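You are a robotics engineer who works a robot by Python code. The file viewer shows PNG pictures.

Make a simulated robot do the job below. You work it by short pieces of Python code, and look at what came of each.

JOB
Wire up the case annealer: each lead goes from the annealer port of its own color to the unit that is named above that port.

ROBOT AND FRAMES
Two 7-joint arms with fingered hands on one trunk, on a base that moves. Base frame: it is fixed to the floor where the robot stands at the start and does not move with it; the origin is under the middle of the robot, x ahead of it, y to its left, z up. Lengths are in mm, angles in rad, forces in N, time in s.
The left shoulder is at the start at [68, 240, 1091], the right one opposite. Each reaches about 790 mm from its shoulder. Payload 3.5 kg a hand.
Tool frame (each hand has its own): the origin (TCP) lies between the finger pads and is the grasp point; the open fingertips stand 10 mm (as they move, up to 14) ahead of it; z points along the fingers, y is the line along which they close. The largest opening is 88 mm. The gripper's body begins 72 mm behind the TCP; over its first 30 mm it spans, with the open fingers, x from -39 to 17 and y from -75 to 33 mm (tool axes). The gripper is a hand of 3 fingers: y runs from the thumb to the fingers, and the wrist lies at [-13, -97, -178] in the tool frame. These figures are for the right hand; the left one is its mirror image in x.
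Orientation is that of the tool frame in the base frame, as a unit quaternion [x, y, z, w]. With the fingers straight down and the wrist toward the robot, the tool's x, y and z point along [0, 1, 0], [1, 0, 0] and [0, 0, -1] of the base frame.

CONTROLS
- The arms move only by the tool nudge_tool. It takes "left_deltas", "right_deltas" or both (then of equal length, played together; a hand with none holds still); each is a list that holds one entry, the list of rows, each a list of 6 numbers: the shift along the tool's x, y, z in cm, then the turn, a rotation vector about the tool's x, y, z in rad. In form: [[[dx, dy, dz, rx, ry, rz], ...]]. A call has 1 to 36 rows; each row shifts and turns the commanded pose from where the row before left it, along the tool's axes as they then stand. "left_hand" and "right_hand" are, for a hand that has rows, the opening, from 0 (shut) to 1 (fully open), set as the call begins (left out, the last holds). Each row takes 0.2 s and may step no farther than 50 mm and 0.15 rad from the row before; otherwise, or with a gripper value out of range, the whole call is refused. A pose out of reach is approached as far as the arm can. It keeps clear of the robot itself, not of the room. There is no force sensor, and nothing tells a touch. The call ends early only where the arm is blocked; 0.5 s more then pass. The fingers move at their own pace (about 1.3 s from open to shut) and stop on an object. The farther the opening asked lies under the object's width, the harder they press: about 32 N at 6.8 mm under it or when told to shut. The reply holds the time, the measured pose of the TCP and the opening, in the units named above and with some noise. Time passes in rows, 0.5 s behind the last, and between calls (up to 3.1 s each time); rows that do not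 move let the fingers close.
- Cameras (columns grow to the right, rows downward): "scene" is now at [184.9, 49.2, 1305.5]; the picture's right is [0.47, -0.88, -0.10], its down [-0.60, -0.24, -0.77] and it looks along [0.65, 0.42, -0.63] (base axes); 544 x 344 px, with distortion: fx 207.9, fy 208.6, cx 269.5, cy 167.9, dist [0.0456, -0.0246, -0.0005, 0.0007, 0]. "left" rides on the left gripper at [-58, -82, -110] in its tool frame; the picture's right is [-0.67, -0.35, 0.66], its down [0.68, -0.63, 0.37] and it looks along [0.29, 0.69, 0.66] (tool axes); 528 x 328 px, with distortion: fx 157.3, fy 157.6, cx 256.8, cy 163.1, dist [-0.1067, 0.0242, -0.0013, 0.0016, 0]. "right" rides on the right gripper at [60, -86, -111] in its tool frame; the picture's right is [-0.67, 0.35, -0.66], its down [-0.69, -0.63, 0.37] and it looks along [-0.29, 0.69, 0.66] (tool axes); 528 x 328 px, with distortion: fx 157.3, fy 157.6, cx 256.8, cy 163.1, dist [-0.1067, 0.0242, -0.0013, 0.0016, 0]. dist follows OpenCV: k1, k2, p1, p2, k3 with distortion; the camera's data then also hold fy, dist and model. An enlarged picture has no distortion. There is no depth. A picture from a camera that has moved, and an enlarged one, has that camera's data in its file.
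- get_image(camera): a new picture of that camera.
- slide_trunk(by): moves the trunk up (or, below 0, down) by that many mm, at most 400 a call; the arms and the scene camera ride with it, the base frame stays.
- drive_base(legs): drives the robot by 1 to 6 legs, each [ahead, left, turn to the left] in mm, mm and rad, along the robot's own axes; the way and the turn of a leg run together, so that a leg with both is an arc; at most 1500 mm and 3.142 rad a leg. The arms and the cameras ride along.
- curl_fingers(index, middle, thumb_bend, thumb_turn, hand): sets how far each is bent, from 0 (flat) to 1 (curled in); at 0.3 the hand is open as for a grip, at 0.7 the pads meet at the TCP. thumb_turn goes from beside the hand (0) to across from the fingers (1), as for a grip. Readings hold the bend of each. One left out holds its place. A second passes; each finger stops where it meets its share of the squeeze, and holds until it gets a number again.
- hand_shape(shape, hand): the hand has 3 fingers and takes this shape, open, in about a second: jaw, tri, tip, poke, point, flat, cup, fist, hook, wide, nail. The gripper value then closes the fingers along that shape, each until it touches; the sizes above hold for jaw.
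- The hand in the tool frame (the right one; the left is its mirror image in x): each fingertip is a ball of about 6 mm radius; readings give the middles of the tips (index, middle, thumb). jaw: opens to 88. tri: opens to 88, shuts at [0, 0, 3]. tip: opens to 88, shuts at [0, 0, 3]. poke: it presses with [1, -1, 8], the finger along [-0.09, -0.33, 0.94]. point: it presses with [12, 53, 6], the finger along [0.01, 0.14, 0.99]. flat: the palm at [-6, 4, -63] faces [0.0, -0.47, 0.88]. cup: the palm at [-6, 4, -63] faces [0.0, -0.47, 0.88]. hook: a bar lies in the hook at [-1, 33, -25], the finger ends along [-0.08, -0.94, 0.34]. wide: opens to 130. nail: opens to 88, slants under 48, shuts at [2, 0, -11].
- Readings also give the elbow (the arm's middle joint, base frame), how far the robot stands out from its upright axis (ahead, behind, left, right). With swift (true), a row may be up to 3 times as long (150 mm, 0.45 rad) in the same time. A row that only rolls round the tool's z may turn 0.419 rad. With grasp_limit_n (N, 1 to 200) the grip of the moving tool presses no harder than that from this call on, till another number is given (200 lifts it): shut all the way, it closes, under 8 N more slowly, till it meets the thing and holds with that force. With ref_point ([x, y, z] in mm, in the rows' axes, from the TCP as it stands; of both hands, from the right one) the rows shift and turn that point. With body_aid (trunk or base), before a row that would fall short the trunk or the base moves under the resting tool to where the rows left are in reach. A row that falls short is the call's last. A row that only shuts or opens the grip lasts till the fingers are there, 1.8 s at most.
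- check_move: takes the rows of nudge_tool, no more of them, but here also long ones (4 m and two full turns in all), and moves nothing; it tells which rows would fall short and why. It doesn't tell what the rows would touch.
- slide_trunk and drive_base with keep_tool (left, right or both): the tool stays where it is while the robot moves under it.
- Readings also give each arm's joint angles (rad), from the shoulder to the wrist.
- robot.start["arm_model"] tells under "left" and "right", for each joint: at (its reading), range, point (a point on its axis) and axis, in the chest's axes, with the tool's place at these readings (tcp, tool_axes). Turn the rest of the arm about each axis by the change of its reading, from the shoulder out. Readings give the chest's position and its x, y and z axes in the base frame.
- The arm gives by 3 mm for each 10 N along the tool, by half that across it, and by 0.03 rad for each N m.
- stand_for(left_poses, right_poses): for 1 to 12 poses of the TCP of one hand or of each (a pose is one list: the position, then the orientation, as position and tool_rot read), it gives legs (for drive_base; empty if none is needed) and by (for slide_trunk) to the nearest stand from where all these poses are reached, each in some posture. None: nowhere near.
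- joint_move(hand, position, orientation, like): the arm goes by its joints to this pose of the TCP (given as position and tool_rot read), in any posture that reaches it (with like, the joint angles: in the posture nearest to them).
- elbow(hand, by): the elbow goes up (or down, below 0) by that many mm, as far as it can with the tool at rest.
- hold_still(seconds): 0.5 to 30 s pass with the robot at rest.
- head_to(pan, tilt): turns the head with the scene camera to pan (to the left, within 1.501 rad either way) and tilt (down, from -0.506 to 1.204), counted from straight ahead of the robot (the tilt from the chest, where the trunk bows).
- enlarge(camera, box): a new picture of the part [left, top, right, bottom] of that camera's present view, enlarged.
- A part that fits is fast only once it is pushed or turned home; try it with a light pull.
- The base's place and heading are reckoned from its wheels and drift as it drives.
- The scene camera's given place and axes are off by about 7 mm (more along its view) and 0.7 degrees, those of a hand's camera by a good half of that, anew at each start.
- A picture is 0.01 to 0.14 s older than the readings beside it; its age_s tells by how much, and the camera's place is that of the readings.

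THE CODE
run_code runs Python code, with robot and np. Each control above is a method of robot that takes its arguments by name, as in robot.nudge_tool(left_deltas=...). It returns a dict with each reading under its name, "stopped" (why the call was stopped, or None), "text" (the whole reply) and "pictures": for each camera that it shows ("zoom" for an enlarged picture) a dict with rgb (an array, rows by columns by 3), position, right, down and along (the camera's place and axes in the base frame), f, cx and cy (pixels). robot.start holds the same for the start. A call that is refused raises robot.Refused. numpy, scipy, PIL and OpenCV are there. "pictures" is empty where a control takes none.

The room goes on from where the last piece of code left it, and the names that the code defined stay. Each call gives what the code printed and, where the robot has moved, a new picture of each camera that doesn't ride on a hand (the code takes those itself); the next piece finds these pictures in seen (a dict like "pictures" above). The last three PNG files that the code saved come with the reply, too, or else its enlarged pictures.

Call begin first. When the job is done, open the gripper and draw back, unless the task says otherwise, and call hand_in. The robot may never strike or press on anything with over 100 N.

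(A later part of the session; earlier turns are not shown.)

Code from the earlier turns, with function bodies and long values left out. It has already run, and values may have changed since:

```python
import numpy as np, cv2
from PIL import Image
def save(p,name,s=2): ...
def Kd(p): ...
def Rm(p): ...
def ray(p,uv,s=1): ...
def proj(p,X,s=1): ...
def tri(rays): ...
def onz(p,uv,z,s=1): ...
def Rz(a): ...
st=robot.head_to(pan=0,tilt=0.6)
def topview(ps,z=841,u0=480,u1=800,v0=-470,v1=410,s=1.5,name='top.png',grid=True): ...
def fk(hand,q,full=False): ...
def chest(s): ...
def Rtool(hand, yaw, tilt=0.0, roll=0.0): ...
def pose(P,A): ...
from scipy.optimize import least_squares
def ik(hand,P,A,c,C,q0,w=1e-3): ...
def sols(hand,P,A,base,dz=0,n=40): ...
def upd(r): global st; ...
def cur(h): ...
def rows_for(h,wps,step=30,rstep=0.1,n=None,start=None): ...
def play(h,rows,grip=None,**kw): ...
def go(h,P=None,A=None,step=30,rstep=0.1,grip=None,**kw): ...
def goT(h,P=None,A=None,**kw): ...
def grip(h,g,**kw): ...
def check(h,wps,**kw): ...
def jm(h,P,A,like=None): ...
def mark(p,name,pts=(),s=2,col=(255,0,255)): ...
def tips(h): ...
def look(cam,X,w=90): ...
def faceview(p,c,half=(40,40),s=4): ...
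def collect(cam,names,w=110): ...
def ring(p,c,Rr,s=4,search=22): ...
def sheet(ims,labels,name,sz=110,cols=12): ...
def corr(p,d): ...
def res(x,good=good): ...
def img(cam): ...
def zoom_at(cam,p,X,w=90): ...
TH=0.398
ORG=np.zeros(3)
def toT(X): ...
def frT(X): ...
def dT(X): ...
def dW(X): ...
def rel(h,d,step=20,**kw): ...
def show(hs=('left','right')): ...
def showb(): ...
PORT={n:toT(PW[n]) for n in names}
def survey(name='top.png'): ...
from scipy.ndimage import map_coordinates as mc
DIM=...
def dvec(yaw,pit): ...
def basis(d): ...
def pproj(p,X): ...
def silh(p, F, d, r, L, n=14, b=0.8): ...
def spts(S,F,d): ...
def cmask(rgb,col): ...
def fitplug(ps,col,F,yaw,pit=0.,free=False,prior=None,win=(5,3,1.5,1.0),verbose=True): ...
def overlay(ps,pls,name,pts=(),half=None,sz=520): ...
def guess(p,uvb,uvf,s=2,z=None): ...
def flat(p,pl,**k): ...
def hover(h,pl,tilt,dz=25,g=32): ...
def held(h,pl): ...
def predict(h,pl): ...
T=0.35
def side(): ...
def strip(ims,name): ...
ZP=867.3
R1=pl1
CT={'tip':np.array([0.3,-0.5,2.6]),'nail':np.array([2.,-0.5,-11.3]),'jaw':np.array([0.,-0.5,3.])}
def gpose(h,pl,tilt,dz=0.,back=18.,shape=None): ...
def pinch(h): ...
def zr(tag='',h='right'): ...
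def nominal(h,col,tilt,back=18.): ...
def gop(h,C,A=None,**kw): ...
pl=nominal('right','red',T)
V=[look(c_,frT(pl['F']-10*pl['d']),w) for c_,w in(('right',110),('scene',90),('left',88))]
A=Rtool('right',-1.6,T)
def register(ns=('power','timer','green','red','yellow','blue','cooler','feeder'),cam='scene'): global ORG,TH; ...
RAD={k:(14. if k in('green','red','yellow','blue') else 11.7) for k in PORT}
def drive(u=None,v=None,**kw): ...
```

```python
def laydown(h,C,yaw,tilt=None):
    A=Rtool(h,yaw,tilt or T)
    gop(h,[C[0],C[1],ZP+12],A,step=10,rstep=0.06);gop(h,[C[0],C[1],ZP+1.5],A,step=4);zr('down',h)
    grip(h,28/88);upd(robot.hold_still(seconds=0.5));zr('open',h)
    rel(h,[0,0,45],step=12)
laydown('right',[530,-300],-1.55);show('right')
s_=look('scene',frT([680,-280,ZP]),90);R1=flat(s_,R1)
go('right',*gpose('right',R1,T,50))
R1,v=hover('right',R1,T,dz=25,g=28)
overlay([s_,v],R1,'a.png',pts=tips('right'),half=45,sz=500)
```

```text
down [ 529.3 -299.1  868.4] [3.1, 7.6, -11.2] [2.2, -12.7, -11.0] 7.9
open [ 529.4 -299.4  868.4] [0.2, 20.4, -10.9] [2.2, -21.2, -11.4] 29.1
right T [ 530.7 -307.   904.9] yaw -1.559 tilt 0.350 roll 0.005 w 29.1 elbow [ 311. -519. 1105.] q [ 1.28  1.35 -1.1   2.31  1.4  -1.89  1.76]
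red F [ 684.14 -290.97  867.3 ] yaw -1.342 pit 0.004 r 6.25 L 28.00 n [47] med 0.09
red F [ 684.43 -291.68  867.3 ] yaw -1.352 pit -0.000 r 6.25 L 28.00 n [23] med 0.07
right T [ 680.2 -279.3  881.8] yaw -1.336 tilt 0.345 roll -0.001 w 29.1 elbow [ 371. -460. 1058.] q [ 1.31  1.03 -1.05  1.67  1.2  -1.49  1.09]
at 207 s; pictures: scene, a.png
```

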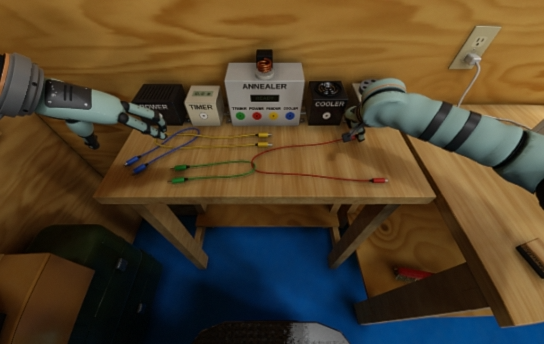

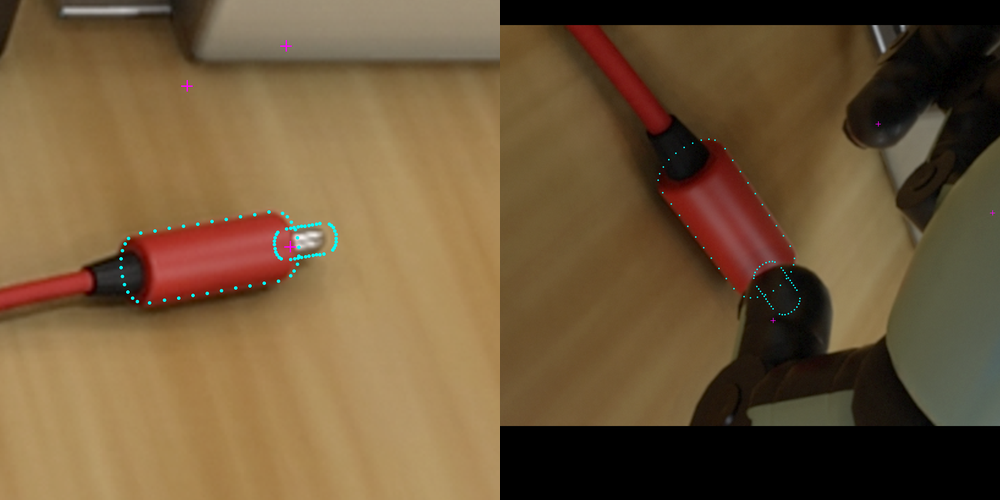

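```python
def descend(h,pl,tilt,back=18.,off=0.):
    P,A=gpose(h,pl,tilt,0,back);P=P+A[:,1]*off
    go(h,P+[0,0,12],A,step=8);go(h,P+[0,0,3],A,step=4)
    e=P-cur(h)[0];go(h,cur(h)[0]+e+[0,0,-0.5],step=2);zr('down',h);print('  aim',toT(P+A@(CT[st[h+'_shape']]*[1 if h=='right' else -1,1,1])).round(1))
def close(h,N=12):
    grip(h,0.,grasp_limit_n=N);zr('shut',h)
    for i in range(4):
        w=st[h+'_grip_width'];upd(robot.hold_still(seconds=0.6));zr('wait',h)
        if abs(w-st[h+'_grip_width'])<0.6 and w<13:break
R1['yaw']=-1.34
descend('right',R1,T);v1=look('right',frT(pinch('right')),110)
close('right');v2=look('right',frT(pinch('right')),110)
rel('right',[0,0,10],step=4);zr('lift');v3=look('right',frT(pinch('right')),110)
overlay([v1,v2,v3],R1,'a.png',half=35)
```

```text
down [ 680.4 -274.3  867.6] [0.2, 20.4, -10.9] [0.9, -20.6, -11.4] 29.1
  aim [ 680.3 -274.2  867.3]
shut [ 680.7 -274.   867.9] [2.8, 8.1, -10.6] [1.9, -14.1, -11.6] 9.5
wait [ 680.4 -273.9  867.4] [2.8, 8.1, -10.6] [1.9, -13.2, -12.1] 8.8
wait [ 680.4 -274.1  867.4] [2.8, 8.1, -10.6] [1.9, -13.2, -12.1] 9.1
lift [ 679.2 -274.9  877.7] [2.7, 8.3, -10.0] [1.9, -13.2, -12.1] 7.8
at 214 s; pictures: scene, a.png
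```

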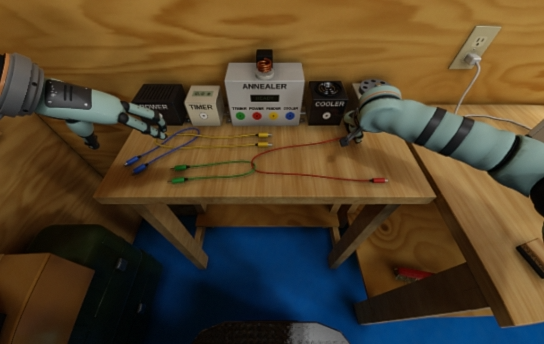

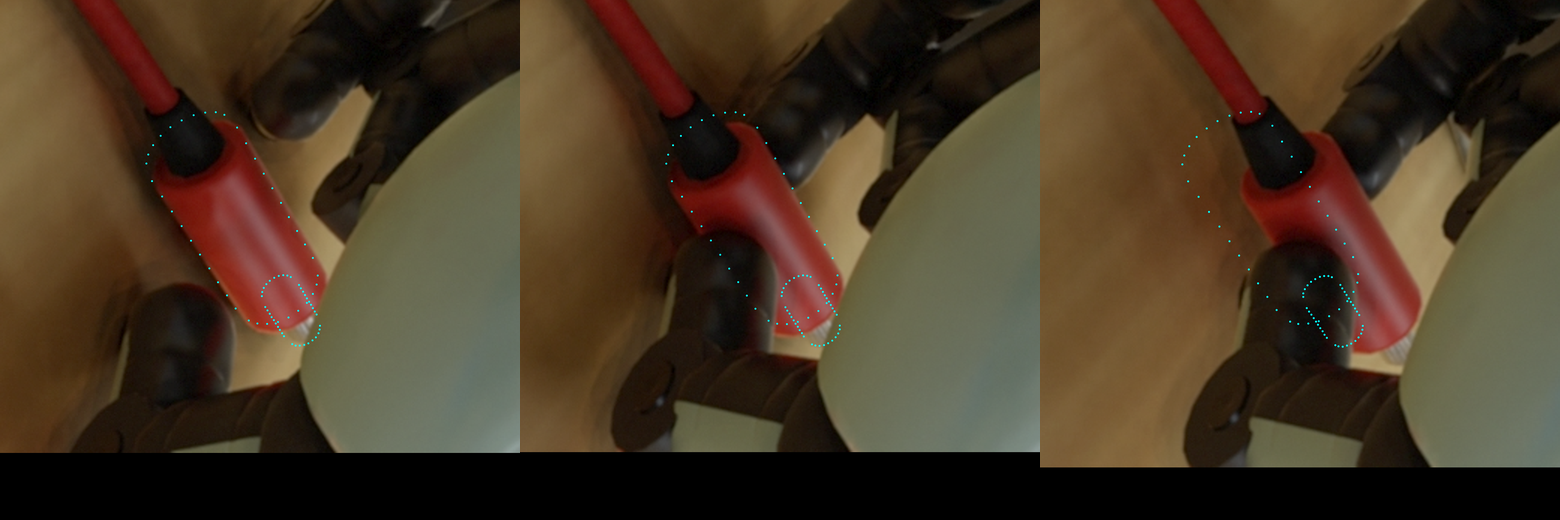

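```python
rel('right',[-10,0,20],step=8)
gop('right',[580,-310,893],Rtool('right',-1.55,T),step=12)
laydown('right',[578,-318],-1.55)
goT('right',[520,-330,1040],Rtool('right',-0.8,T));show()
goT('left',[500,300,1080],Rtool('left',0.6,T))
p,zs=survey()
```

```text
down [ 578.2 -318.3  870.2] [2.9, 7.9, -11.6] [1.9, -13.2, -12.1] 8.0
open [ 578.2 -318.3  870.2] [1.4, 20.3, -10.2] [2.3, -21.3, -10.2] 27.0
left T [ 475.1  192.2 1059.3] yaw 0.281 tilt 0.347 roll -0.005 w 87.8 elbow [ 235.  487. 1138.] q [ 0.97  1.59 -0.23  2.25  2.24 -1.39  0.01]
right T [ 521.2 -328.6 1035.5] yaw -0.799 tilt 0.347 roll 0.006 w 27.0 elbow [ 200. -555. 1185.] q [ 1.23  1.8  -0.73  2.23  1.88 -1.16  0.36]
at 226 s; pictures: scene, top.png
```

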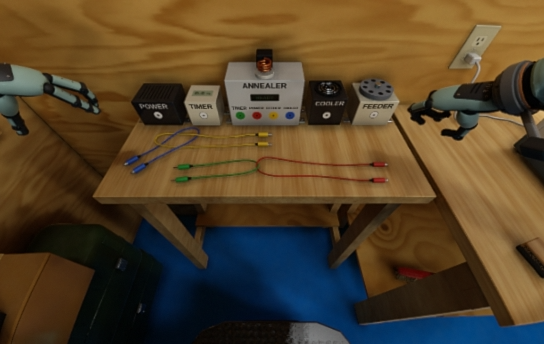

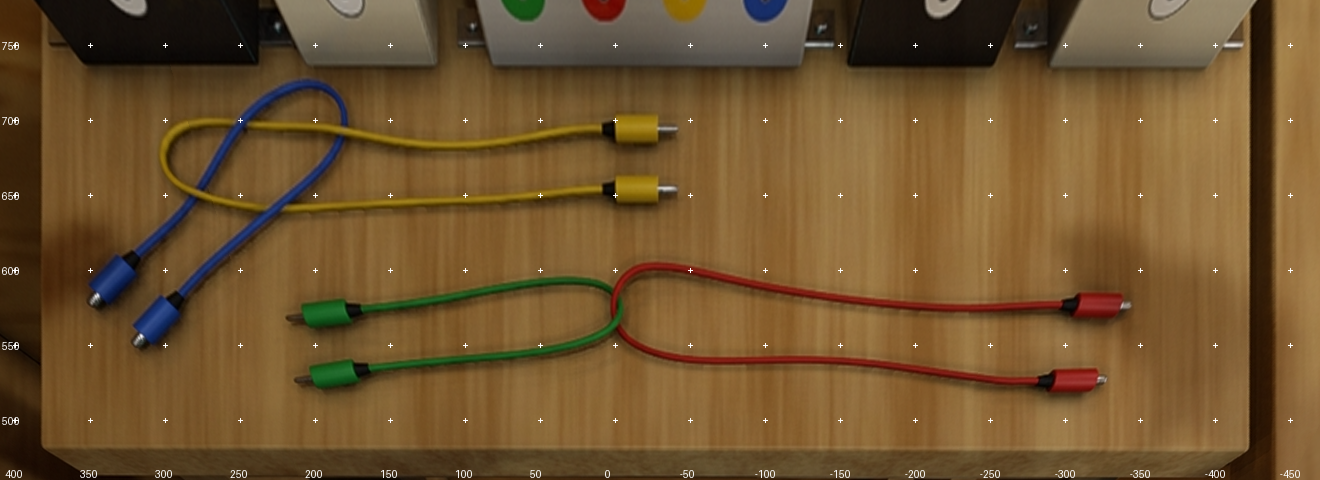

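```python
drive(u=150,v=-50);register()
s_=look('scene',frT([670,-15,ZP]),90)
Y2=flat(s_,dict(col='yellow',F=np.array([654,-28,ZP]),yaw=-1.57));Y1=flat(s_,dict(col='yellow',F=np.array([693,-28,ZP]),yaw=-1.57))
T=0.4;BK=20.
check('right',[(frT([640,-100,980]),Rtool('right',-1.2,T)),gpose('right',Y2,T,40,BK),gpose('right',Y2,T,0,BK)])
overlay([s_],[Y2,Y1],'a.png',half=55)
```

```text
reg ['power', 'timer', 'green', 'red', 'yellow', 'blue', 'cooler', 'feeder'] [-0.998  0.547  0.   ] 0.3986 res 0.36
base [154.449 -51.418] 0.0 chest z 1096.8 t 228.0
yellow F [653.95 -28.76 867.3 ] yaw -1.570 pit -0.001 r 6.25 L 28.00 n [43] med 0.13
yellow F [694.   -28.59 867.3 ] yaw -1.570 pit 0.001 r 6.25 L 28.00 n [42] med 0.06
every row is in reach
right fingertips at the last pose, as now bent (base frame): [[625.0, 255.0, 866.0], [601.0, 249.0, 897.0], [587.0, 239.0, 867.0]]
at 228 s; pictures: scene, a.png
```

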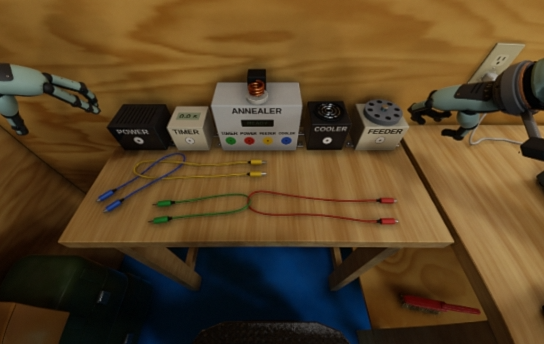

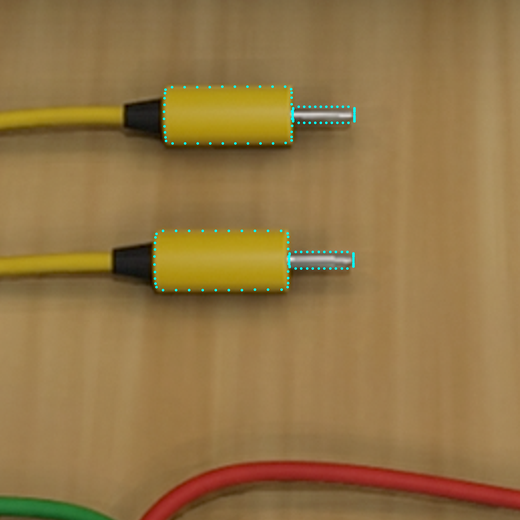

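```python
def hover(h,pl,tilt,dz=25,g=28):
    P,A=gpose(h,pl,tilt,dz,BK);go(h,P,A,grip=g/88,step=15)
    v=look(h,frT(pl['F']-14*pl['d']),110);pl2=flat(v,pl,win=(3,2,1.2,1));show(h);return pl2,v
goT('right',[630,-120,980],Rtool('right',-1.2,T));go('right',*gpose('right',Y2,T,55,BK))
pl,v=hover('right',Y2,T,dz=28,g=22)
overlay([v],[pl,Y1],'a.png',half=45,pts=tips('right'));zr()
```

```text
yellow F [655.23 -30.97 867.3 ] yaw -1.621 pit 0.003 r 6.25 L 28.00 n [23] med 0.06
right T [655.  -14.7 885.9] yaw -1.569 tilt 0.400 roll 0.002 w 21.9 elbow [ 548. -240. 1121.] q [ 1.84  0.33 -1.51  1.61  1.75 -2.17  2.29]
 [654.5  -8.5 895.5] [1.0, 15.5, -11.1] [2.7, -16.4, -12.0] 21.9
at 233 s; pictures: scene, a.png
```

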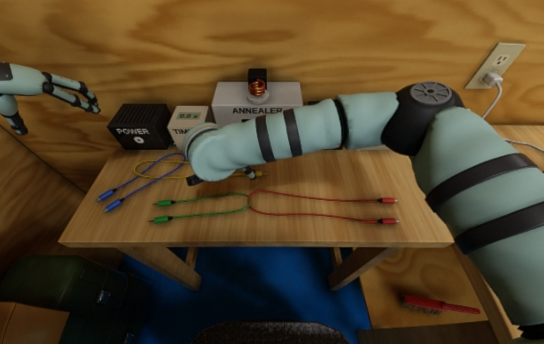

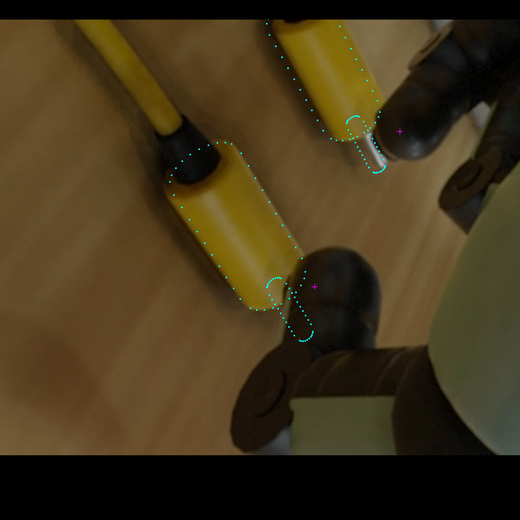

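```python
old=cmask(cv2.GaussianBlur(v['rgb'],(0,0),0.7),'yellow')
def cmask(rgb,col):
    f=rgb.astype('f4')+2;r_,g_,b_=f[...,0],f[...,1],f[...,2]
    if col=='red':return (r_>2.3*g_)&(r_>2.0*b_)&(r_>28)
    if col=='green':return (g_>1.25*r_)&(g_>1.25*b_)&(g_>20)
    if col=='blue':return (b_>1.3*r_)&(b_>1.2*g_)&(b_>25)
    if col=='yellow':return ((g_-b_)>0.5*r_)&(g_<0.98*r_)&(r_>32)
ims=[]
for p_ in (v,s_):
    m=cmask(cv2.GaussianBlur(p_['rgb'],(0,0),0.7),'yellow');ims+=[Image.fromarray((m*255).astype('u1')).convert('RGB')]
strip([Image.fromarray(v['rgb']),Image.fromarray((old*255).astype('u1')).convert('RGB')]+ims[:1],'b.png')
pl=flat(v,Y2,win=(3,2,1.2,1));flat(v,Y1,win=(3,2,1.2,1));flat(s_,Y2)
overlay([v],[pl],'a.png',half=30,pts=tips('right'))
```

```text
yellow F [655.36 -31.02 867.3 ] yaw -1.617 pit 0.005 r 6.25 L 28.00 n [23] med 0.09
yellow F [695.97 -30.71 867.3 ] yaw -1.564 pit 0.001 r 6.25 L 28.00 n [18] med 0.11
yellow F [653.87 -28.79 867.3 ] yaw -1.574 pit 0.000 r 6.25 L 28.00 n [46] med 0.13
at 233 s; pictures: b.png, a.png
```

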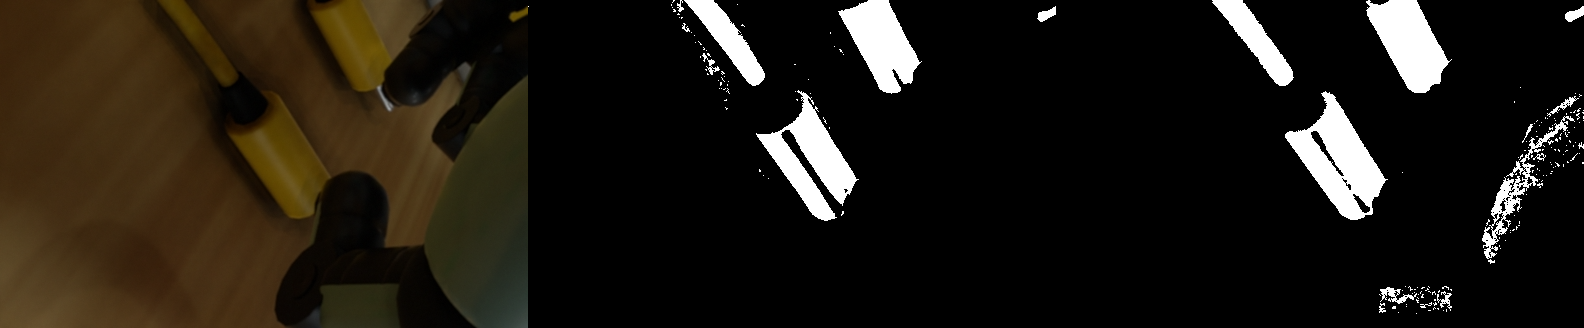

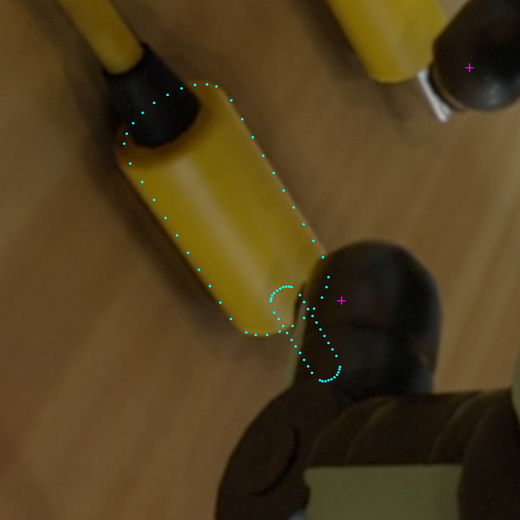

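```python
def fitplug(ps,col,F,yaw,pit=0.,free=False,prior=None,win=(4,2.5,1.5,1.0),verbose=True,slack=0.):
    D=DIM[col];nv=len(ps);q=np.r_[F,yaw,pit,D['r'],D['L'],np.zeros(2*nv)].astype(float);q0=q.copy()
    pr=np.array([30,30,30,.5,.5] if prior is None else prior,float);sl=np.broadcast_to(slack,(nv,));pr=np.r_[pr,[2,4] if free else [1e-3,1e-3],np.repeat(np.maximum(sl,1e-3),2)]
    pre=[]
    for p in ps:
        f=cv2.GaussianBlur(p['rgb'].astype('f4'),(0,0),0.7);m=cmask(cv2.GaussianBlur(p['rgb'],(0,0),0.7),col).astype('u1')
        mb=cv2.GaussianBlur(m.astype('f4'),(0,0),1.8);pre.append((f,m.astype('f4'),cv2.Sobel(mb,-1,1,0),cv2.Sobel(mb,-1,0,1)))
    for wn in win:
        obs=[]
        for iv,(p,(f,m,gx,gy)) in enumerate(zip(ps,pre)):
            sc=p['f']/((frT(q[:3])-p['position'])@p['along']);off=q[7+2*iv:9+2*iv]*sc
            d=dvec(q[3],q[4]);S=silh(p,q[:3],d,q[5],q[6],n=20);uv=pproj(p,spts(S,q[:3],d))
            S2=S.copy();side=S[:,3]==0;S2[side,0]+=.1;S2[~side,1]+=.02;tg=pproj(p,spts(S2,q[:3],d))-uv;tg/=np.linalg.norm(tg,axis=1)[:,None]
            nn=np.c_[tg[:,1],-tg[:,0]];ctr=pproj(p,frT(q[:3]-d*q[6]/2)[None])[0];nn*=np.sign(((uv-ctr)*nn).sum(1))[:,None];uv=uv+off
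            ts=np.arange(-wn*sc-3,wn*sc+3,.25);keep=[];E=[]
            for i in range(len(S)):
                xy=uv[i]+np.outer(ts,nn[i])
                if xy.min()<1 or xy[:,0].max()>f.shape[1]-2 or xy[:,1].max()>f.shape[0]-2:continue
                mm=mc(m,[xy[:,1],xy[:,0]],order=1)>.5;k=np.where(mm[:-1]&~mm[1:])[0];k=k[(k>=10)&(k<len(ts)-11)]
                if not len(k):continue
                k=k[np.abs(ts[k]).argmin()];ix,iy=np.round(xy[k]).astype(int);g=-np.array([gx[iy,ix],gy[iy,ix]])
                if g@nn[i]<np.cos(0.3 if side[i] else 0.45)*np.linalg.norm(g):continue
                c3=np.stack([mc(f[...,j],[xy[:,1],xy[:,0]],order=1) for j in range(3)],1);ci,co=c3[k-9],c3[k+10]
                al=(c3[k-9:k+11]-co)@(ci-co)/max(1e-6,(ci-co)@(ci-co));t=ts[k-9]+0.25*(np.clip(al,0,1).sum()-0.5)
                keep.append(i);E.append(uv[i]+t*nn[i])
            if keep:obs.append((p,S[keep],np.array(E),nn[keep],sc,q[5],q[6],iv))
        def rs(q):
            d=dvec(q[3],q[4]);o=[]
            for p,S,E,nn,sc,r0,L0,iv in obs:
                S=S.copy();S[:,2]+=q[5]-r0;S[:,0]*=q[6]/L0
                e=((pproj(p,spts(S,q[:3],d))+q[7+2*iv:9+2*iv]*sc-E)*nn).sum(1)/sc;c_=max(0.25,wn/5)
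                o.append(np.sign(e)*np.sqrt(np.log1p((e/c_)**2))*c_/0.3*np.where(S[:,3]==0,1,0.6))
            return np.concatenate(o+[(q-q0)/pr])
        s_=least_squares(rs,q,x_scale=np.r_[1,1,1,.05,.05,np.ones(2+2*nv)]);q=s_.x
    sd=np.sqrt(np.diag(np.linalg.inv(s_.jac.T@s_.jac)))
    if verbose:print(col,'F',q[:3].round(2),'yaw %.3f pit %.3f'%tuple(q[3:5]),('r %.2f L %.2f'%tuple(q[5:7]) if free else ''),'n',[len(o[1]) for o in obs],'med %.2f'%(np.median(np.abs(s_.fun[:-len(q)]))*.3),'sd',sd[:5].round(2),('off %s'%q[7:].round(1) if np.any(slack) else ''))
    return dict(F=q[:3],d=dvec(q[3],q[4]),yaw=q[3],pit=q[4],col=col,r=q[5],L=q[6],obs=obs)
pl=flat(v,Y2);fitplug([v],'yellow',Y2['F'],Y2['yaw'],prior=[30,30,30,.5,.01]);flat(v,Y1);flat(s_,Y2)
overlay([v],[pl],'a.png',half=30,pts=tips('right'))
```

```text
yellow F [655.27 -30.91 867.3 ] yaw -1.606 pit -0.002  n [51] med 0.16 sd [0.14 0.3  0.01 0.01 0.01] 
yellow F [652.1  -25.95 871.83] yaw -1.577 pit -0.002  n [50] med 0.05 sd [0.57 0.87 0.76 0.01 0.01] 
yellow F [695.73 -30.48 867.3 ] yaw -1.565 pit -0.001  n [46] med 0.07 sd [0.19 0.29 0.01 0.02 0.01] 
yellow F [653.86 -28.59 867.3 ] yaw -1.576 pit 0.003  n [76] med 0.13 sd [0.15 0.11 0.01 0.01 0.01]
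at 233 s; pictures: a.png
```

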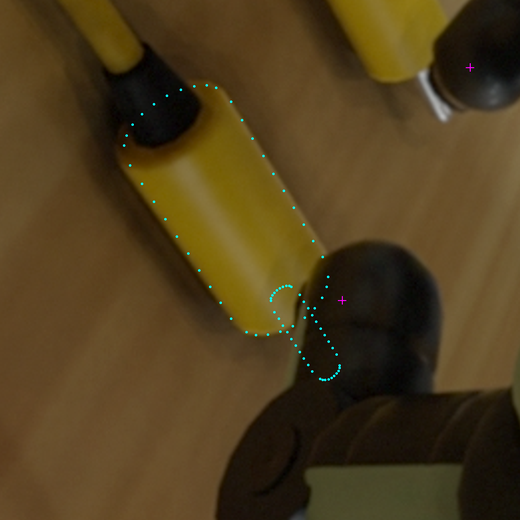

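```python
Y2['F']=np.array([654.5,-29.5,ZP]);Y2['yaw']=-1.573
descend('right',Y2,T,BK,off=-1.5);v1=look('right',frT(pinch('right')),110)
close('right');v2=look('right',frT(pinch('right')),110)
rel('right',[0,0,10],step=4);zr('lift');v3=look('right',frT(pinch('right')),110)
overlay([v1,v2,v3],Y2,'a.png',half=40)
```

```text
down [655.4  -8.1 866.7] [2.5, 17.1, -10.1] [1.8, -17.8, -12.1] 22.2
  aim [653.   -9.5 867.3]
shut [655.5  -7.8 866.8] [1.5, 11.9, -11.2] [-0.2, -12.9, -11.7] 14.8
wait [653.6  -9.3 866.1] [2.5, 9.7, -11.8] [2.0, -11.0, -13.4] 10.8
wait [653.9  -8.7 866. ] [2.7, 9.2, -11.8] [2.7, -11.2, -11.6] 9.4
wait [653.9  -8.8 866. ] [2.7, 9.2, -11.8] [2.7, -11.2, -11.6] 9.4
lift [653.6  -8.5 875. ] [2.7, 9.2, -11.8] [0.6, -12.9, -12.3] 8.9
at 240 s; pictures: scene, a.png
```

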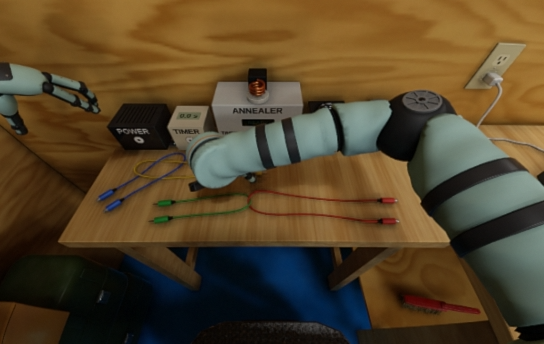

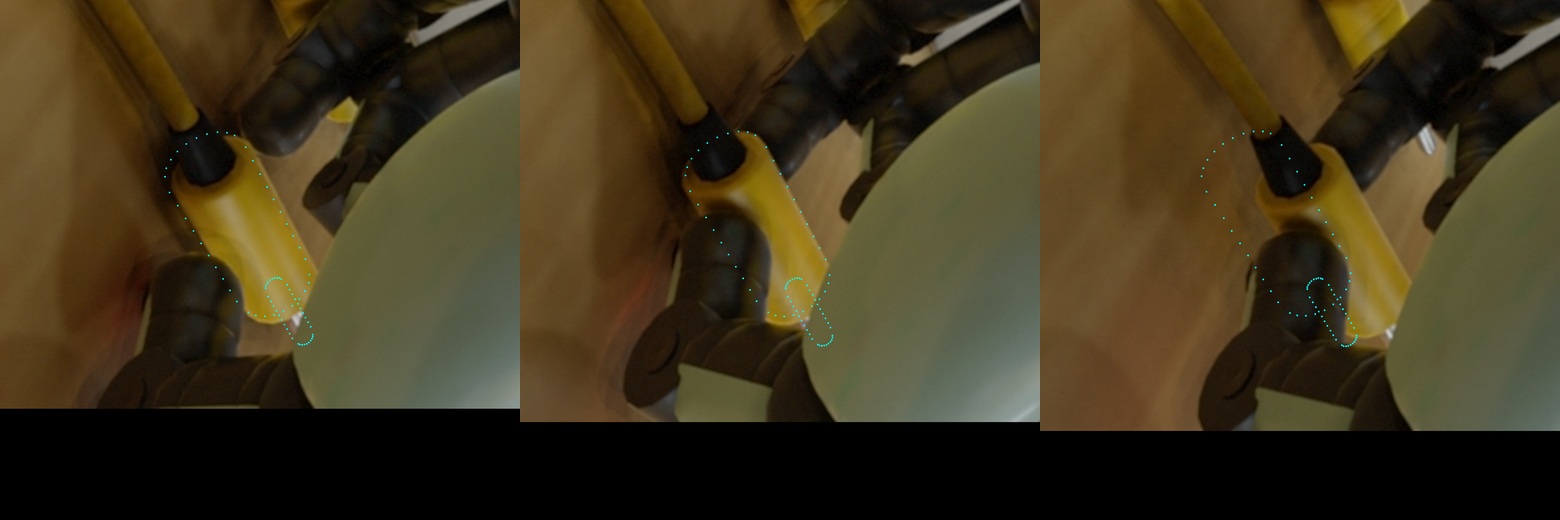

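```python
gop('right',[650,-20,893],step=8)
gop('right',[655,-140,895],Rtool('right',-1.4,T),step=10);zr()
survey('a.png')
gop('right',[655,-250,897],Rtool('right',-1.2,T),step=10);zr()
survey('b.png');show('right')
```

```text
[ 654.6 -140.5  893.9] [2.7, 9.2, -11.8] [1.7, -12.3, -12.5] 8.5
 [ 655.  -248.1  899.1] [2.7, 9.2, -11.8] [1.7, -12.3, -12.5] 8.4
right T [ 657.8 -253.8  889.5] yaw -1.192 tilt 0.406 roll -0.004 w 8.4 elbow [ 459. -502. 1120.] q [ 1.5   1.23 -1.36  2.26  1.23 -1.62  1.49]
at 247 s; pictures: scene, a.png, b.png
```

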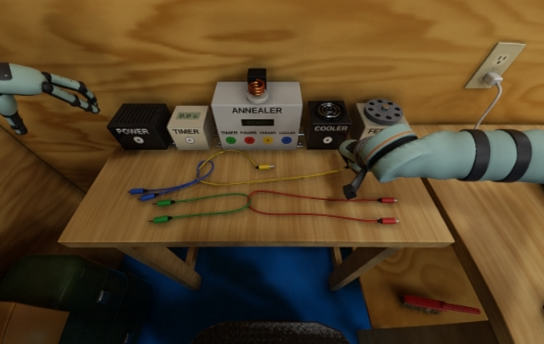

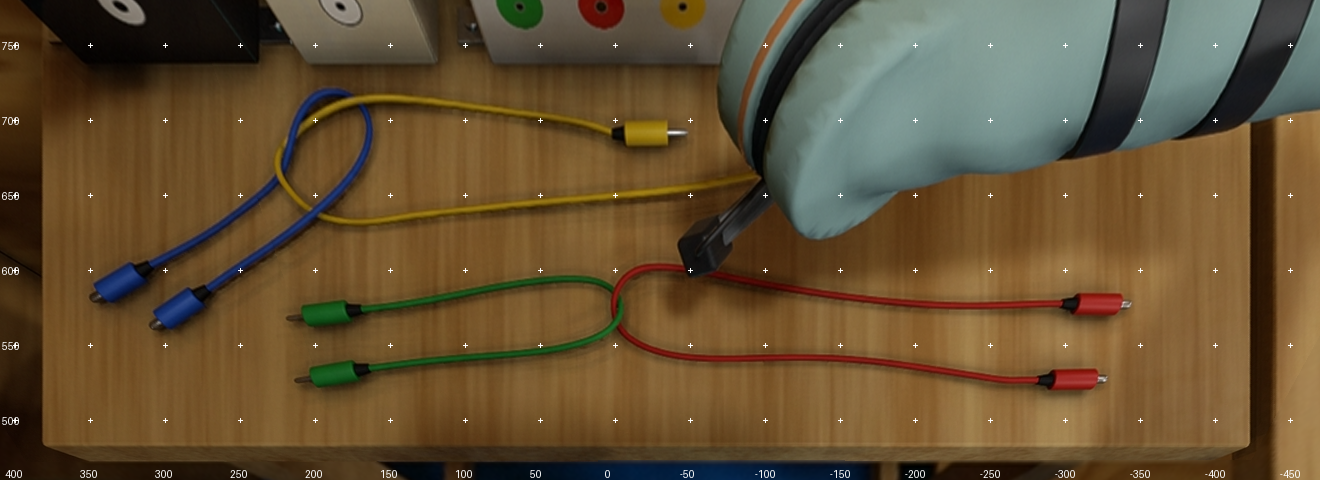

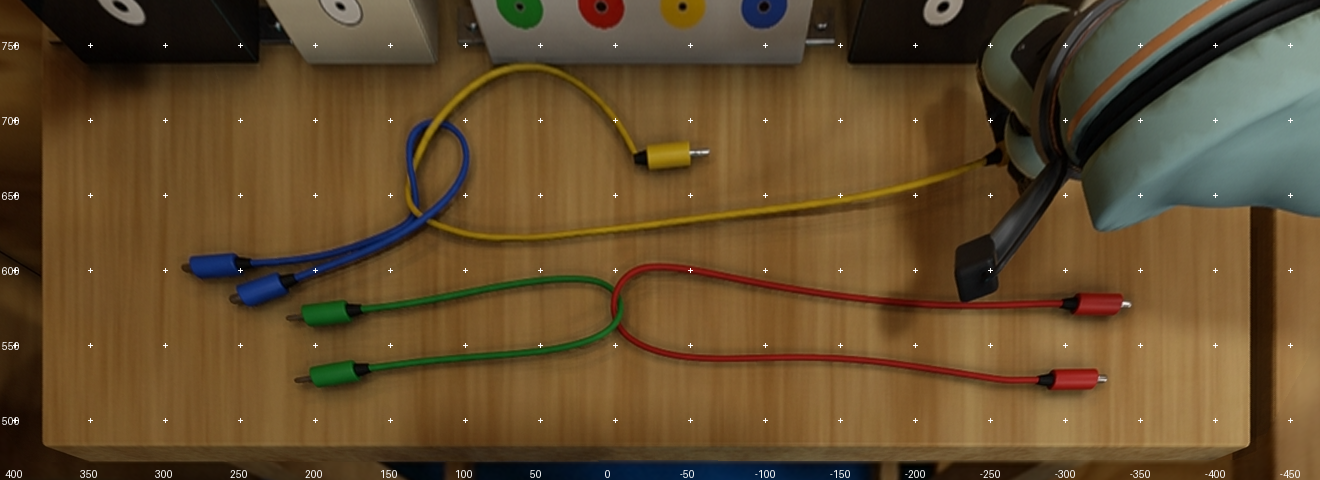

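```python
upd(robot.head_to(pan=0.3,tilt=0.75))
s_=look('scene',frT([600,220,ZP]),90)
B1=flat(s_,dict(col='blue',F=np.array([603,281,ZP]),yaw=1.6));B2=flat(s_,dict(col='blue',F=np.array([583,248,ZP]),yaw=1.85));G1=flat(s_,dict(col='green',F=np.array([570,207,ZP]),yaw=1.7))
topview([s_],z=ZP,u0=520,u1=690,v0=120,v1=340,s=4.5,name='a.png')
s2=look('scene',frT([670,90,ZP]),90);save(s2,'b.png')
```

```text
blue F [601.9  279.31 867.3 ] yaw 1.651 pit 0.001  n [65] med 0.05 sd [0.12 0.15 0.01 0.01 0.01] 
blue F [582.63 247.96 867.3 ] yaw 1.905 pit -0.000  n [67] med 0.05 sd [0.13 0.13 0.01 0.01 0.01] 
green F [569.47 205.66 867.3 ] yaw 1.697 pit -0.001  n [67] med 0.11 sd [0.15 0.14 0.01 0.01 0.01]
at 249 s; pictures: scene, a.png, b.png
```

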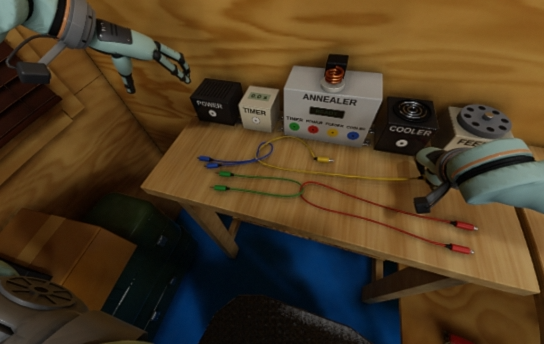

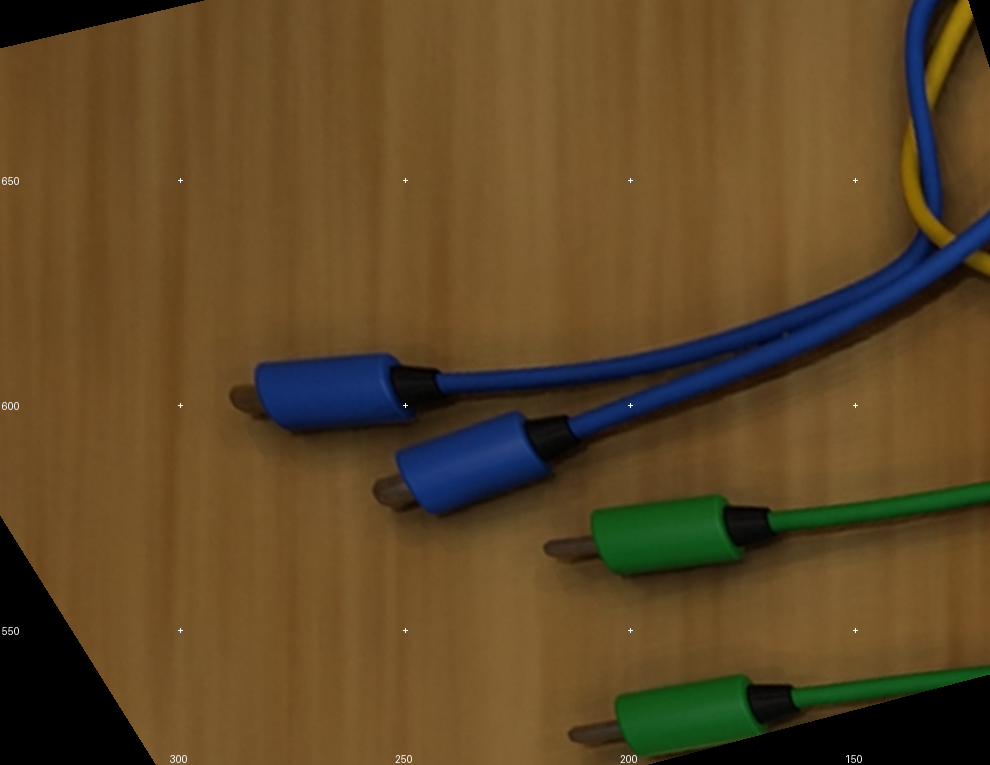

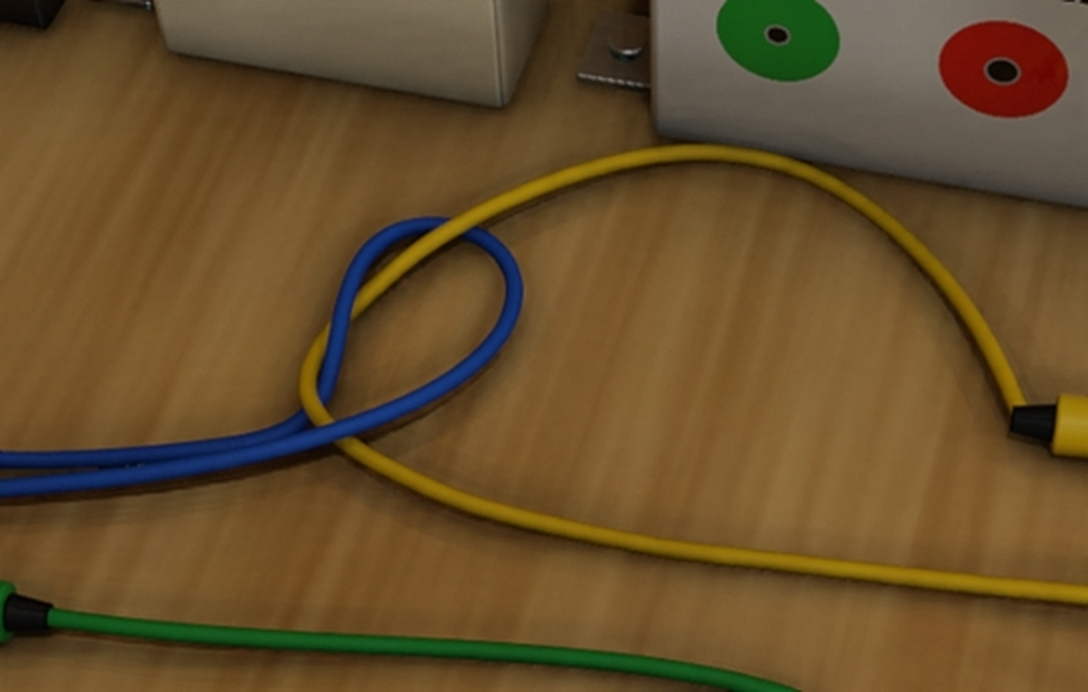

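```python
upd(robot.hand_shape(shape='nail',hand='left'));grip('left',24/88)
check('left',[(frT([600,270,1000]),Rtool('left',1.2,0.25)),gpose('left',B1,0.25,40,12),gpose('left',B1,0.25,0,12),(frT([690,235,880]),Rtool('left',1.3,0.25))])
goT('left',[600,270,1000],Rtool('left',1.2,0.25));show('left')
go('left',*gpose('left',B1,0.25,30,12));show('left')
v=look('left',frT(B1['F']-14*B1['d']),110);pl=flat(v,B1);flat(v,B2);zr(h='left')
overlay([v],[pl,B2],'a.png',half=45,pts=tips('left'))
```

```text
every row is in reach
left fingertips at the last pose, as now bent (base frame): [[561.0, 482.0, 890.0], [542.0, 481.0, 920.0], [527.0, 478.0, 891.0]]
left T [600.1 269.8 999.8] yaw 1.201 tilt 0.248 roll -0.001 w 24.5 elbow [ 277.  449. 1231.] q [ 0.19  2.06  0.14  2.3   1.7  -1.02  0.86]
left T [602.3 271.8 883.9] yaw 1.654 tilt 0.251 roll 0.003 w 24.5 elbow [ 371.  390. 1261.] q [-0.61  2.42  0.5   2.29  1.15 -1.05  1.93]
blue F [601.16 278.99 867.3 ] yaw 1.667 pit 0.002  n [64] med 0.09 sd [0.17 0.18 0.01 0.01 0.01] 
blue F [582.14 247.68 867.3 ] yaw 1.901 pit -0.002  n [78] med 0.13 sd [0.14 0.14 0.01 0.01 0.01] 
 [602.2 267.  894.3] [-1.6, 17.9, -10.8] [-1.1, -18.6, -12.2] 24.5
at 255 s; pictures: scene, a.png
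```

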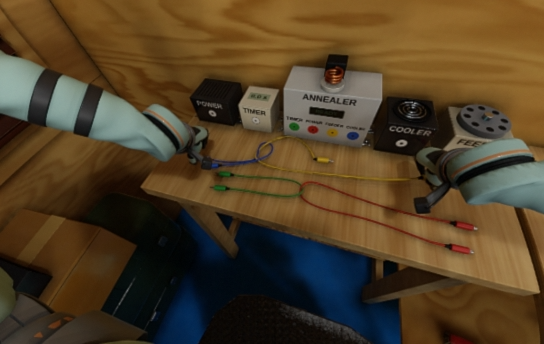

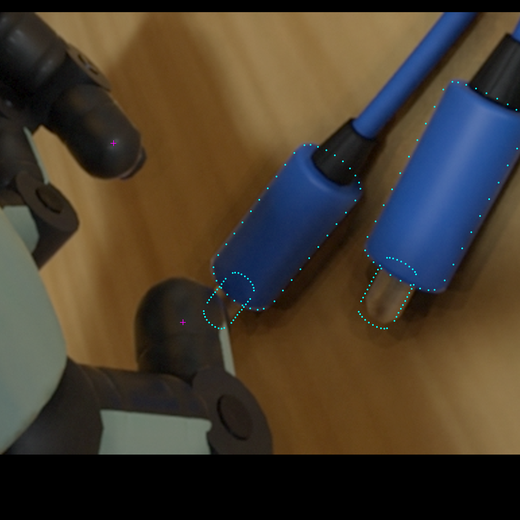

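```python
B1['F']=(B1['F']+pl['F'])/2;B1['yaw']=1.66
descend('left',B1,0.25,12);close('left')
rel('left',[0,0,12],step=4);zr('lift','left');v3=look('left',frT(pinch('left')),110);save(v3,'a.png')
```

```text
down [600.9 267.4 867.4] [-1.6, 17.9, -10.8] [-1.1, -18.6, -12.2] 24.5
  aim [602.6 267.2 867.3]
shut [601.  267.4 867.2] [-2.4, 9.1, -11.0] [-1.9, -12.4, -12.0] 9.8
wait [600.9 267.3 867.3] [-2.4, 9.1, -11.0] [-1.5, -10.4, -12.6] 8.7
wait [601.  267.4 867.2] [-2.4, 9.1, -11.0] [-1.5, -10.4, -12.6] 8.7
lift [601.9 266.4 879.6] [-2.4, 9.1, -11.0] [-1.5, -10.4, -12.6] 8.7
at 262 s; pictures: scene, a.png
```

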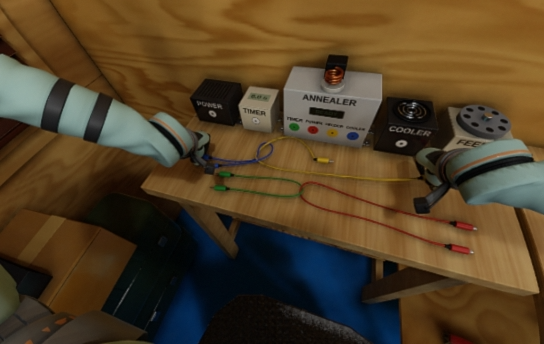

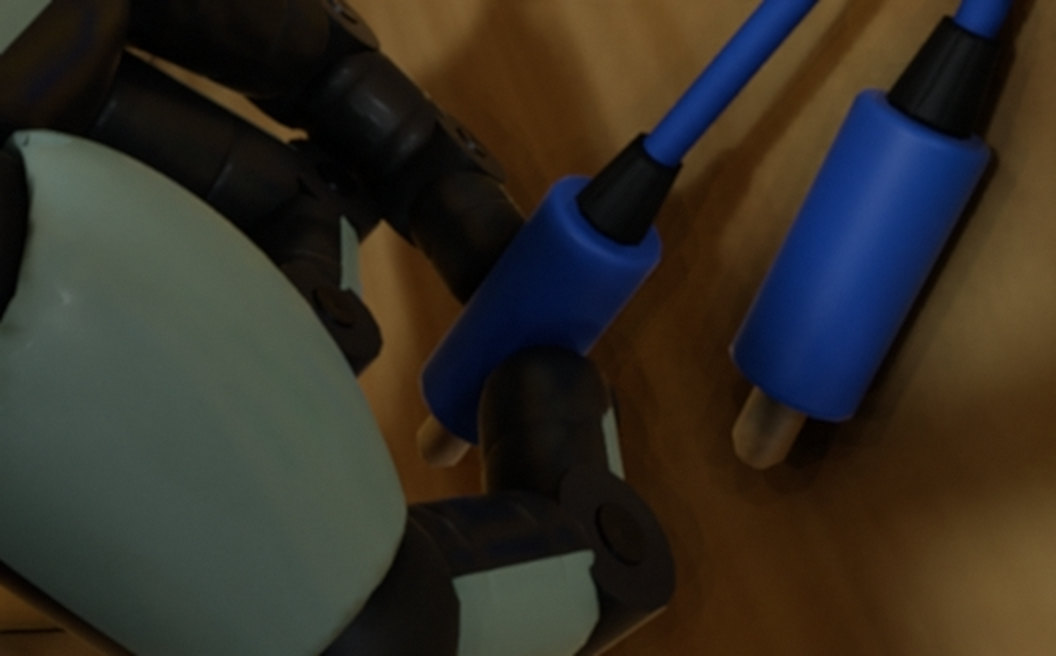

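```python
gop('left',[678,238,885],Rtool('left',1.3,0.25),step=10);zr(h='left')
def ppose(h,C,A): return frT(C)-A@(CT[st[h+'_shape']]*[1 if h=='right' else -1,1,1]),A
def both(L,Rr,n):
    return upd(robot.nudge_tool(left_deltas=[rows_for('left',[ppose('left',*L)],n=n)],right_deltas=[rows_for('right',[ppose('right',*Rr)],n=n)]))
upd(robot.head_to(pan=0,tilt=0.75))
both(([678,150,885],Rtool('left',1.2,0.25)),([690,-345,900],Rtool('right',0,T)),24)
zr(h='left');zr();show();survey('a.png')
```

```text
[678.1 240.4 886. ] [-2.4, 9.1, -11.0] [-2.4, -11.7, -12.4] 8.6
 [676.6 156.9 884.7] [-4.1, 7.8, -10.4] [-2.8, -12.0, -11.8] 8.0
 [ 687.6 -343.5  899.6] [2.7, 9.2, -11.8] [2.9, -13.1, -10.9] 8.5
left T [678.7 161.1 874.2] yaw 1.213 tilt 0.244 roll -0.001 w 8.0 elbow [ 430.  371. 1201.] q [-1.14  2.56  1.13  2.    1.16 -0.95  1.42]
right T [ 693.9 -343.4  890. ] yaw -0.054 tilt 0.403 roll -0.001 w 8.5 elbow [ 379. -560. 1131.] q [ 1.28  1.53 -1.23  1.79  2.36 -0.82 -1.17]
at 271 s; pictures: scene, a.png
```

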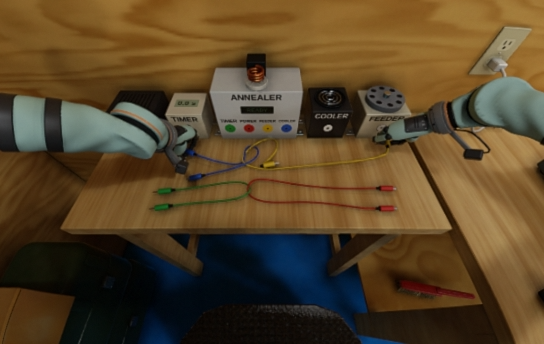

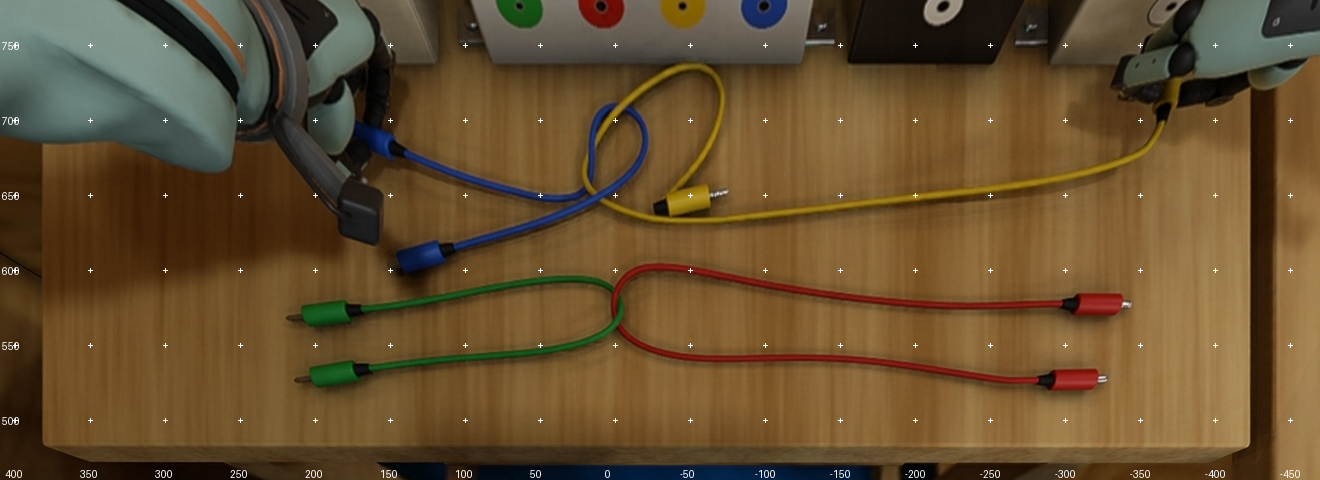

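```python
print(st['text'][:300])
def upd(r):
    global st
    if 'left_position' in r: st=r
    if r.get('stopped'): print('STOPPED:',r['stopped'])
    for l in r['text'].split('\n'):
        if 'short' in l or 'block' in l: print('!!',l)
    return r
upd(robot.elbow(hand='left',by=-120));show('left')
```

```text
t: 271.3
left_position: [562.0, 412.4, 874.2]
left_tool_rot: [0.687, 0.716, 0.084, -0.088]
left_grip_width: 8.0
left_shape: nail
left_bend: [0.75, 1.0, 0.5, 1.0]
left_fingertips: [[-4.1, 7.8, -10.4], [6.9, -2.2, -49.5], [-2.8, -12.0, -11.8]]
left_joint angles: [-1.138, 2.559, 1.131, 1.997, 1.157, -0
left T [678.7 161.2 874.2] yaw 1.213 tilt 0.244 roll -0.001 w 8.0 elbow [ 430.  371. 1201.] q [-1.14  2.56  1.13  2.    1.16 -0.95  1.42]
at 272 s; pictures: scene
```

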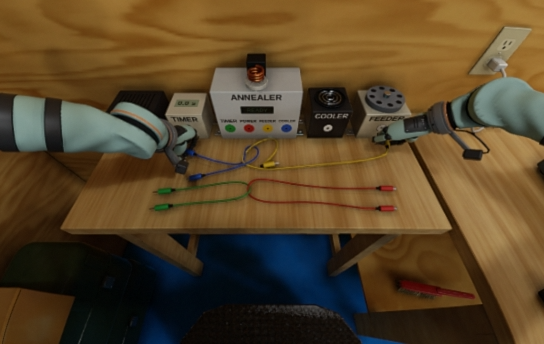

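```python
print(st['text'][-500:])
check('left',[ppose('left',[677,165,ZP+1.5],Rtool('left',1.21,0.25)),ppose('left',[677,165,ZP+50],Rtool('left',1.21,0.25)),ppose('left',[620,220,1000],Rtool('left',1.0,0.3))],step=8)
```

```text
: [0.74, 1.0, 0.5, 1.0]
right_fingertips: [[2.7, 9.2, -11.8], [-7.1, -2.1, -46.7], [2.9, -13.1, -10.9]]
right_joint angles: [1.283, 1.532, -1.234, 1.794, 2.358, -0.815, -1.166]
right_elbow: [562.9, -366.5, 1126.4]
trunk travel left (down, up): [-177.0, 278.0]
robot x, y, heading: [161.1, 13.0, 0.399]
stands out: [563.0, 262.0, 496.0, 578.0]
chest position: [194.9, 25.6, 1097.1]
chest axes: [[0.9021, 0.3793, -0.2059], [-0.3875, 0.9218, 0.0005], [0.19, 0.0793, 0.9786]]
head pan, tilt: [0.0, 0.749]
left hand would fall short: row 3 (row 3: joint 1, 2 at its end (1 is at the shoulder); short by 7.0 mm and 0.0 rad; another posture of the arm reaches the last pose; with body_aid the robot looks for a place from which the rows are in reach)
left fingertips at the last pose, as now bent (base frame): [[491.0, 441.0, 1000.0], [481.0, 442.0, 1039.0], [472.0, 445.0, 1001.0]]
at 272 s; pictures: scene
```

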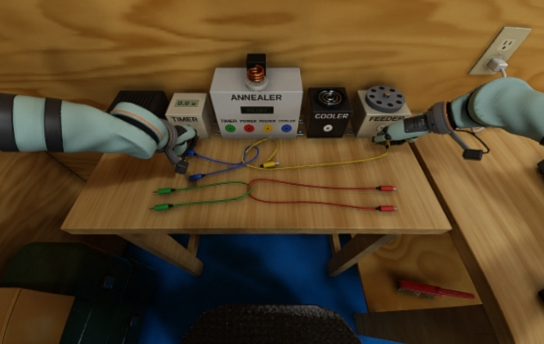

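```python
A=Rtool('left',1.1,0.25)
check('left',[ppose('left',[668,185,882],A),ppose('left',[668,185,ZP+1.5],A),ppose('left',[668,185,ZP+50],A)],step=8)
```

```text
every row is in reach
left fingertips at the last pose, as now bent (base frame): [[550.0, 428.0, 918.0], [540.0, 430.0, 957.0], [530.0, 430.0, 919.0]]
at 272 s; pictures: scene
```

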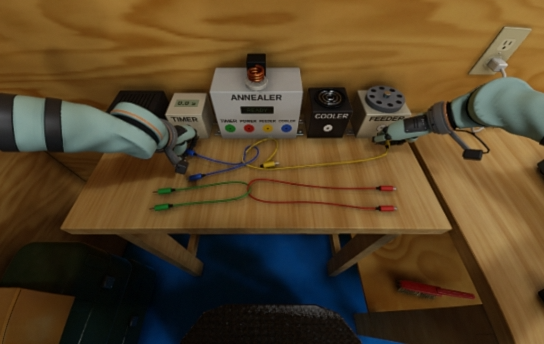

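```python
laydown('left',[668,185],1.1,0.25);show('left')
goT('left',[600,210,1040],Rtool('left',0.6,0.3));show('left')
survey('a.png')
print(sols('left',frT([600,150,1060]),Rtool('left',0.3,0.4),(154,-51),n=14)[:8])
```

```text
down [665.5 185.1 868.9] [-3.1, 8.0, -10.8] [-2.8, -12.0, -11.8] 8.1
open [665.7 185.1 868.9] [-0.9, 19.7, -11.3] [-2.0, -20.4, -10.9] 27.5
left T [669.2 191.4 903.4] yaw 1.099 tilt 0.251 roll 0.003 w 27.5 elbow [ 399.  390. 1228.] q [-0.97  2.44  0.97  2.04  1.2  -0.76  1.18]
left T [ 599.7  206.2 1040.9] yaw 0.604 tilt 0.301 roll -0.002 w 27.5 elbow [ 292.  451. 1221.] q [-0.57  2.03  1.04  2.17  2.09 -0.97  0.08]
[[  -0.089    2.282    0.528    2.167   -1.065    0.658    2.332    0.284  300.34   406.484 1285.074]
 [   1.101    1.449   -0.34     2.252    2.092   -1.462    0.149    0.261  381.075  453.095 1117.046]
 [   1.983    1.72    -1.428    2.288   -1.573    0.984    2.524    0.225  336.382  449.253 1216.679]
 [   0.005    2.351    0.399    2.173   -0.913    0.587    2.245    0.215  294.528  393.086 1301.519]
 [   2.562   -0.373    2.092    2.28    -0.42    -2.401   -1.72     0.029  417.554  -44.095 1233.163]
 [   2.528   -0.388    2.052    2.281   -0.359   -2.465   -1.664    0.013  421.13   -45.381 1224.606]
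 [   2.497   -0.401    2.016    2.282    0.833    2.526   -0.477    0.     424.276  -46.258 1216.961]]
at 279 s; pictures: scene, a.png
```

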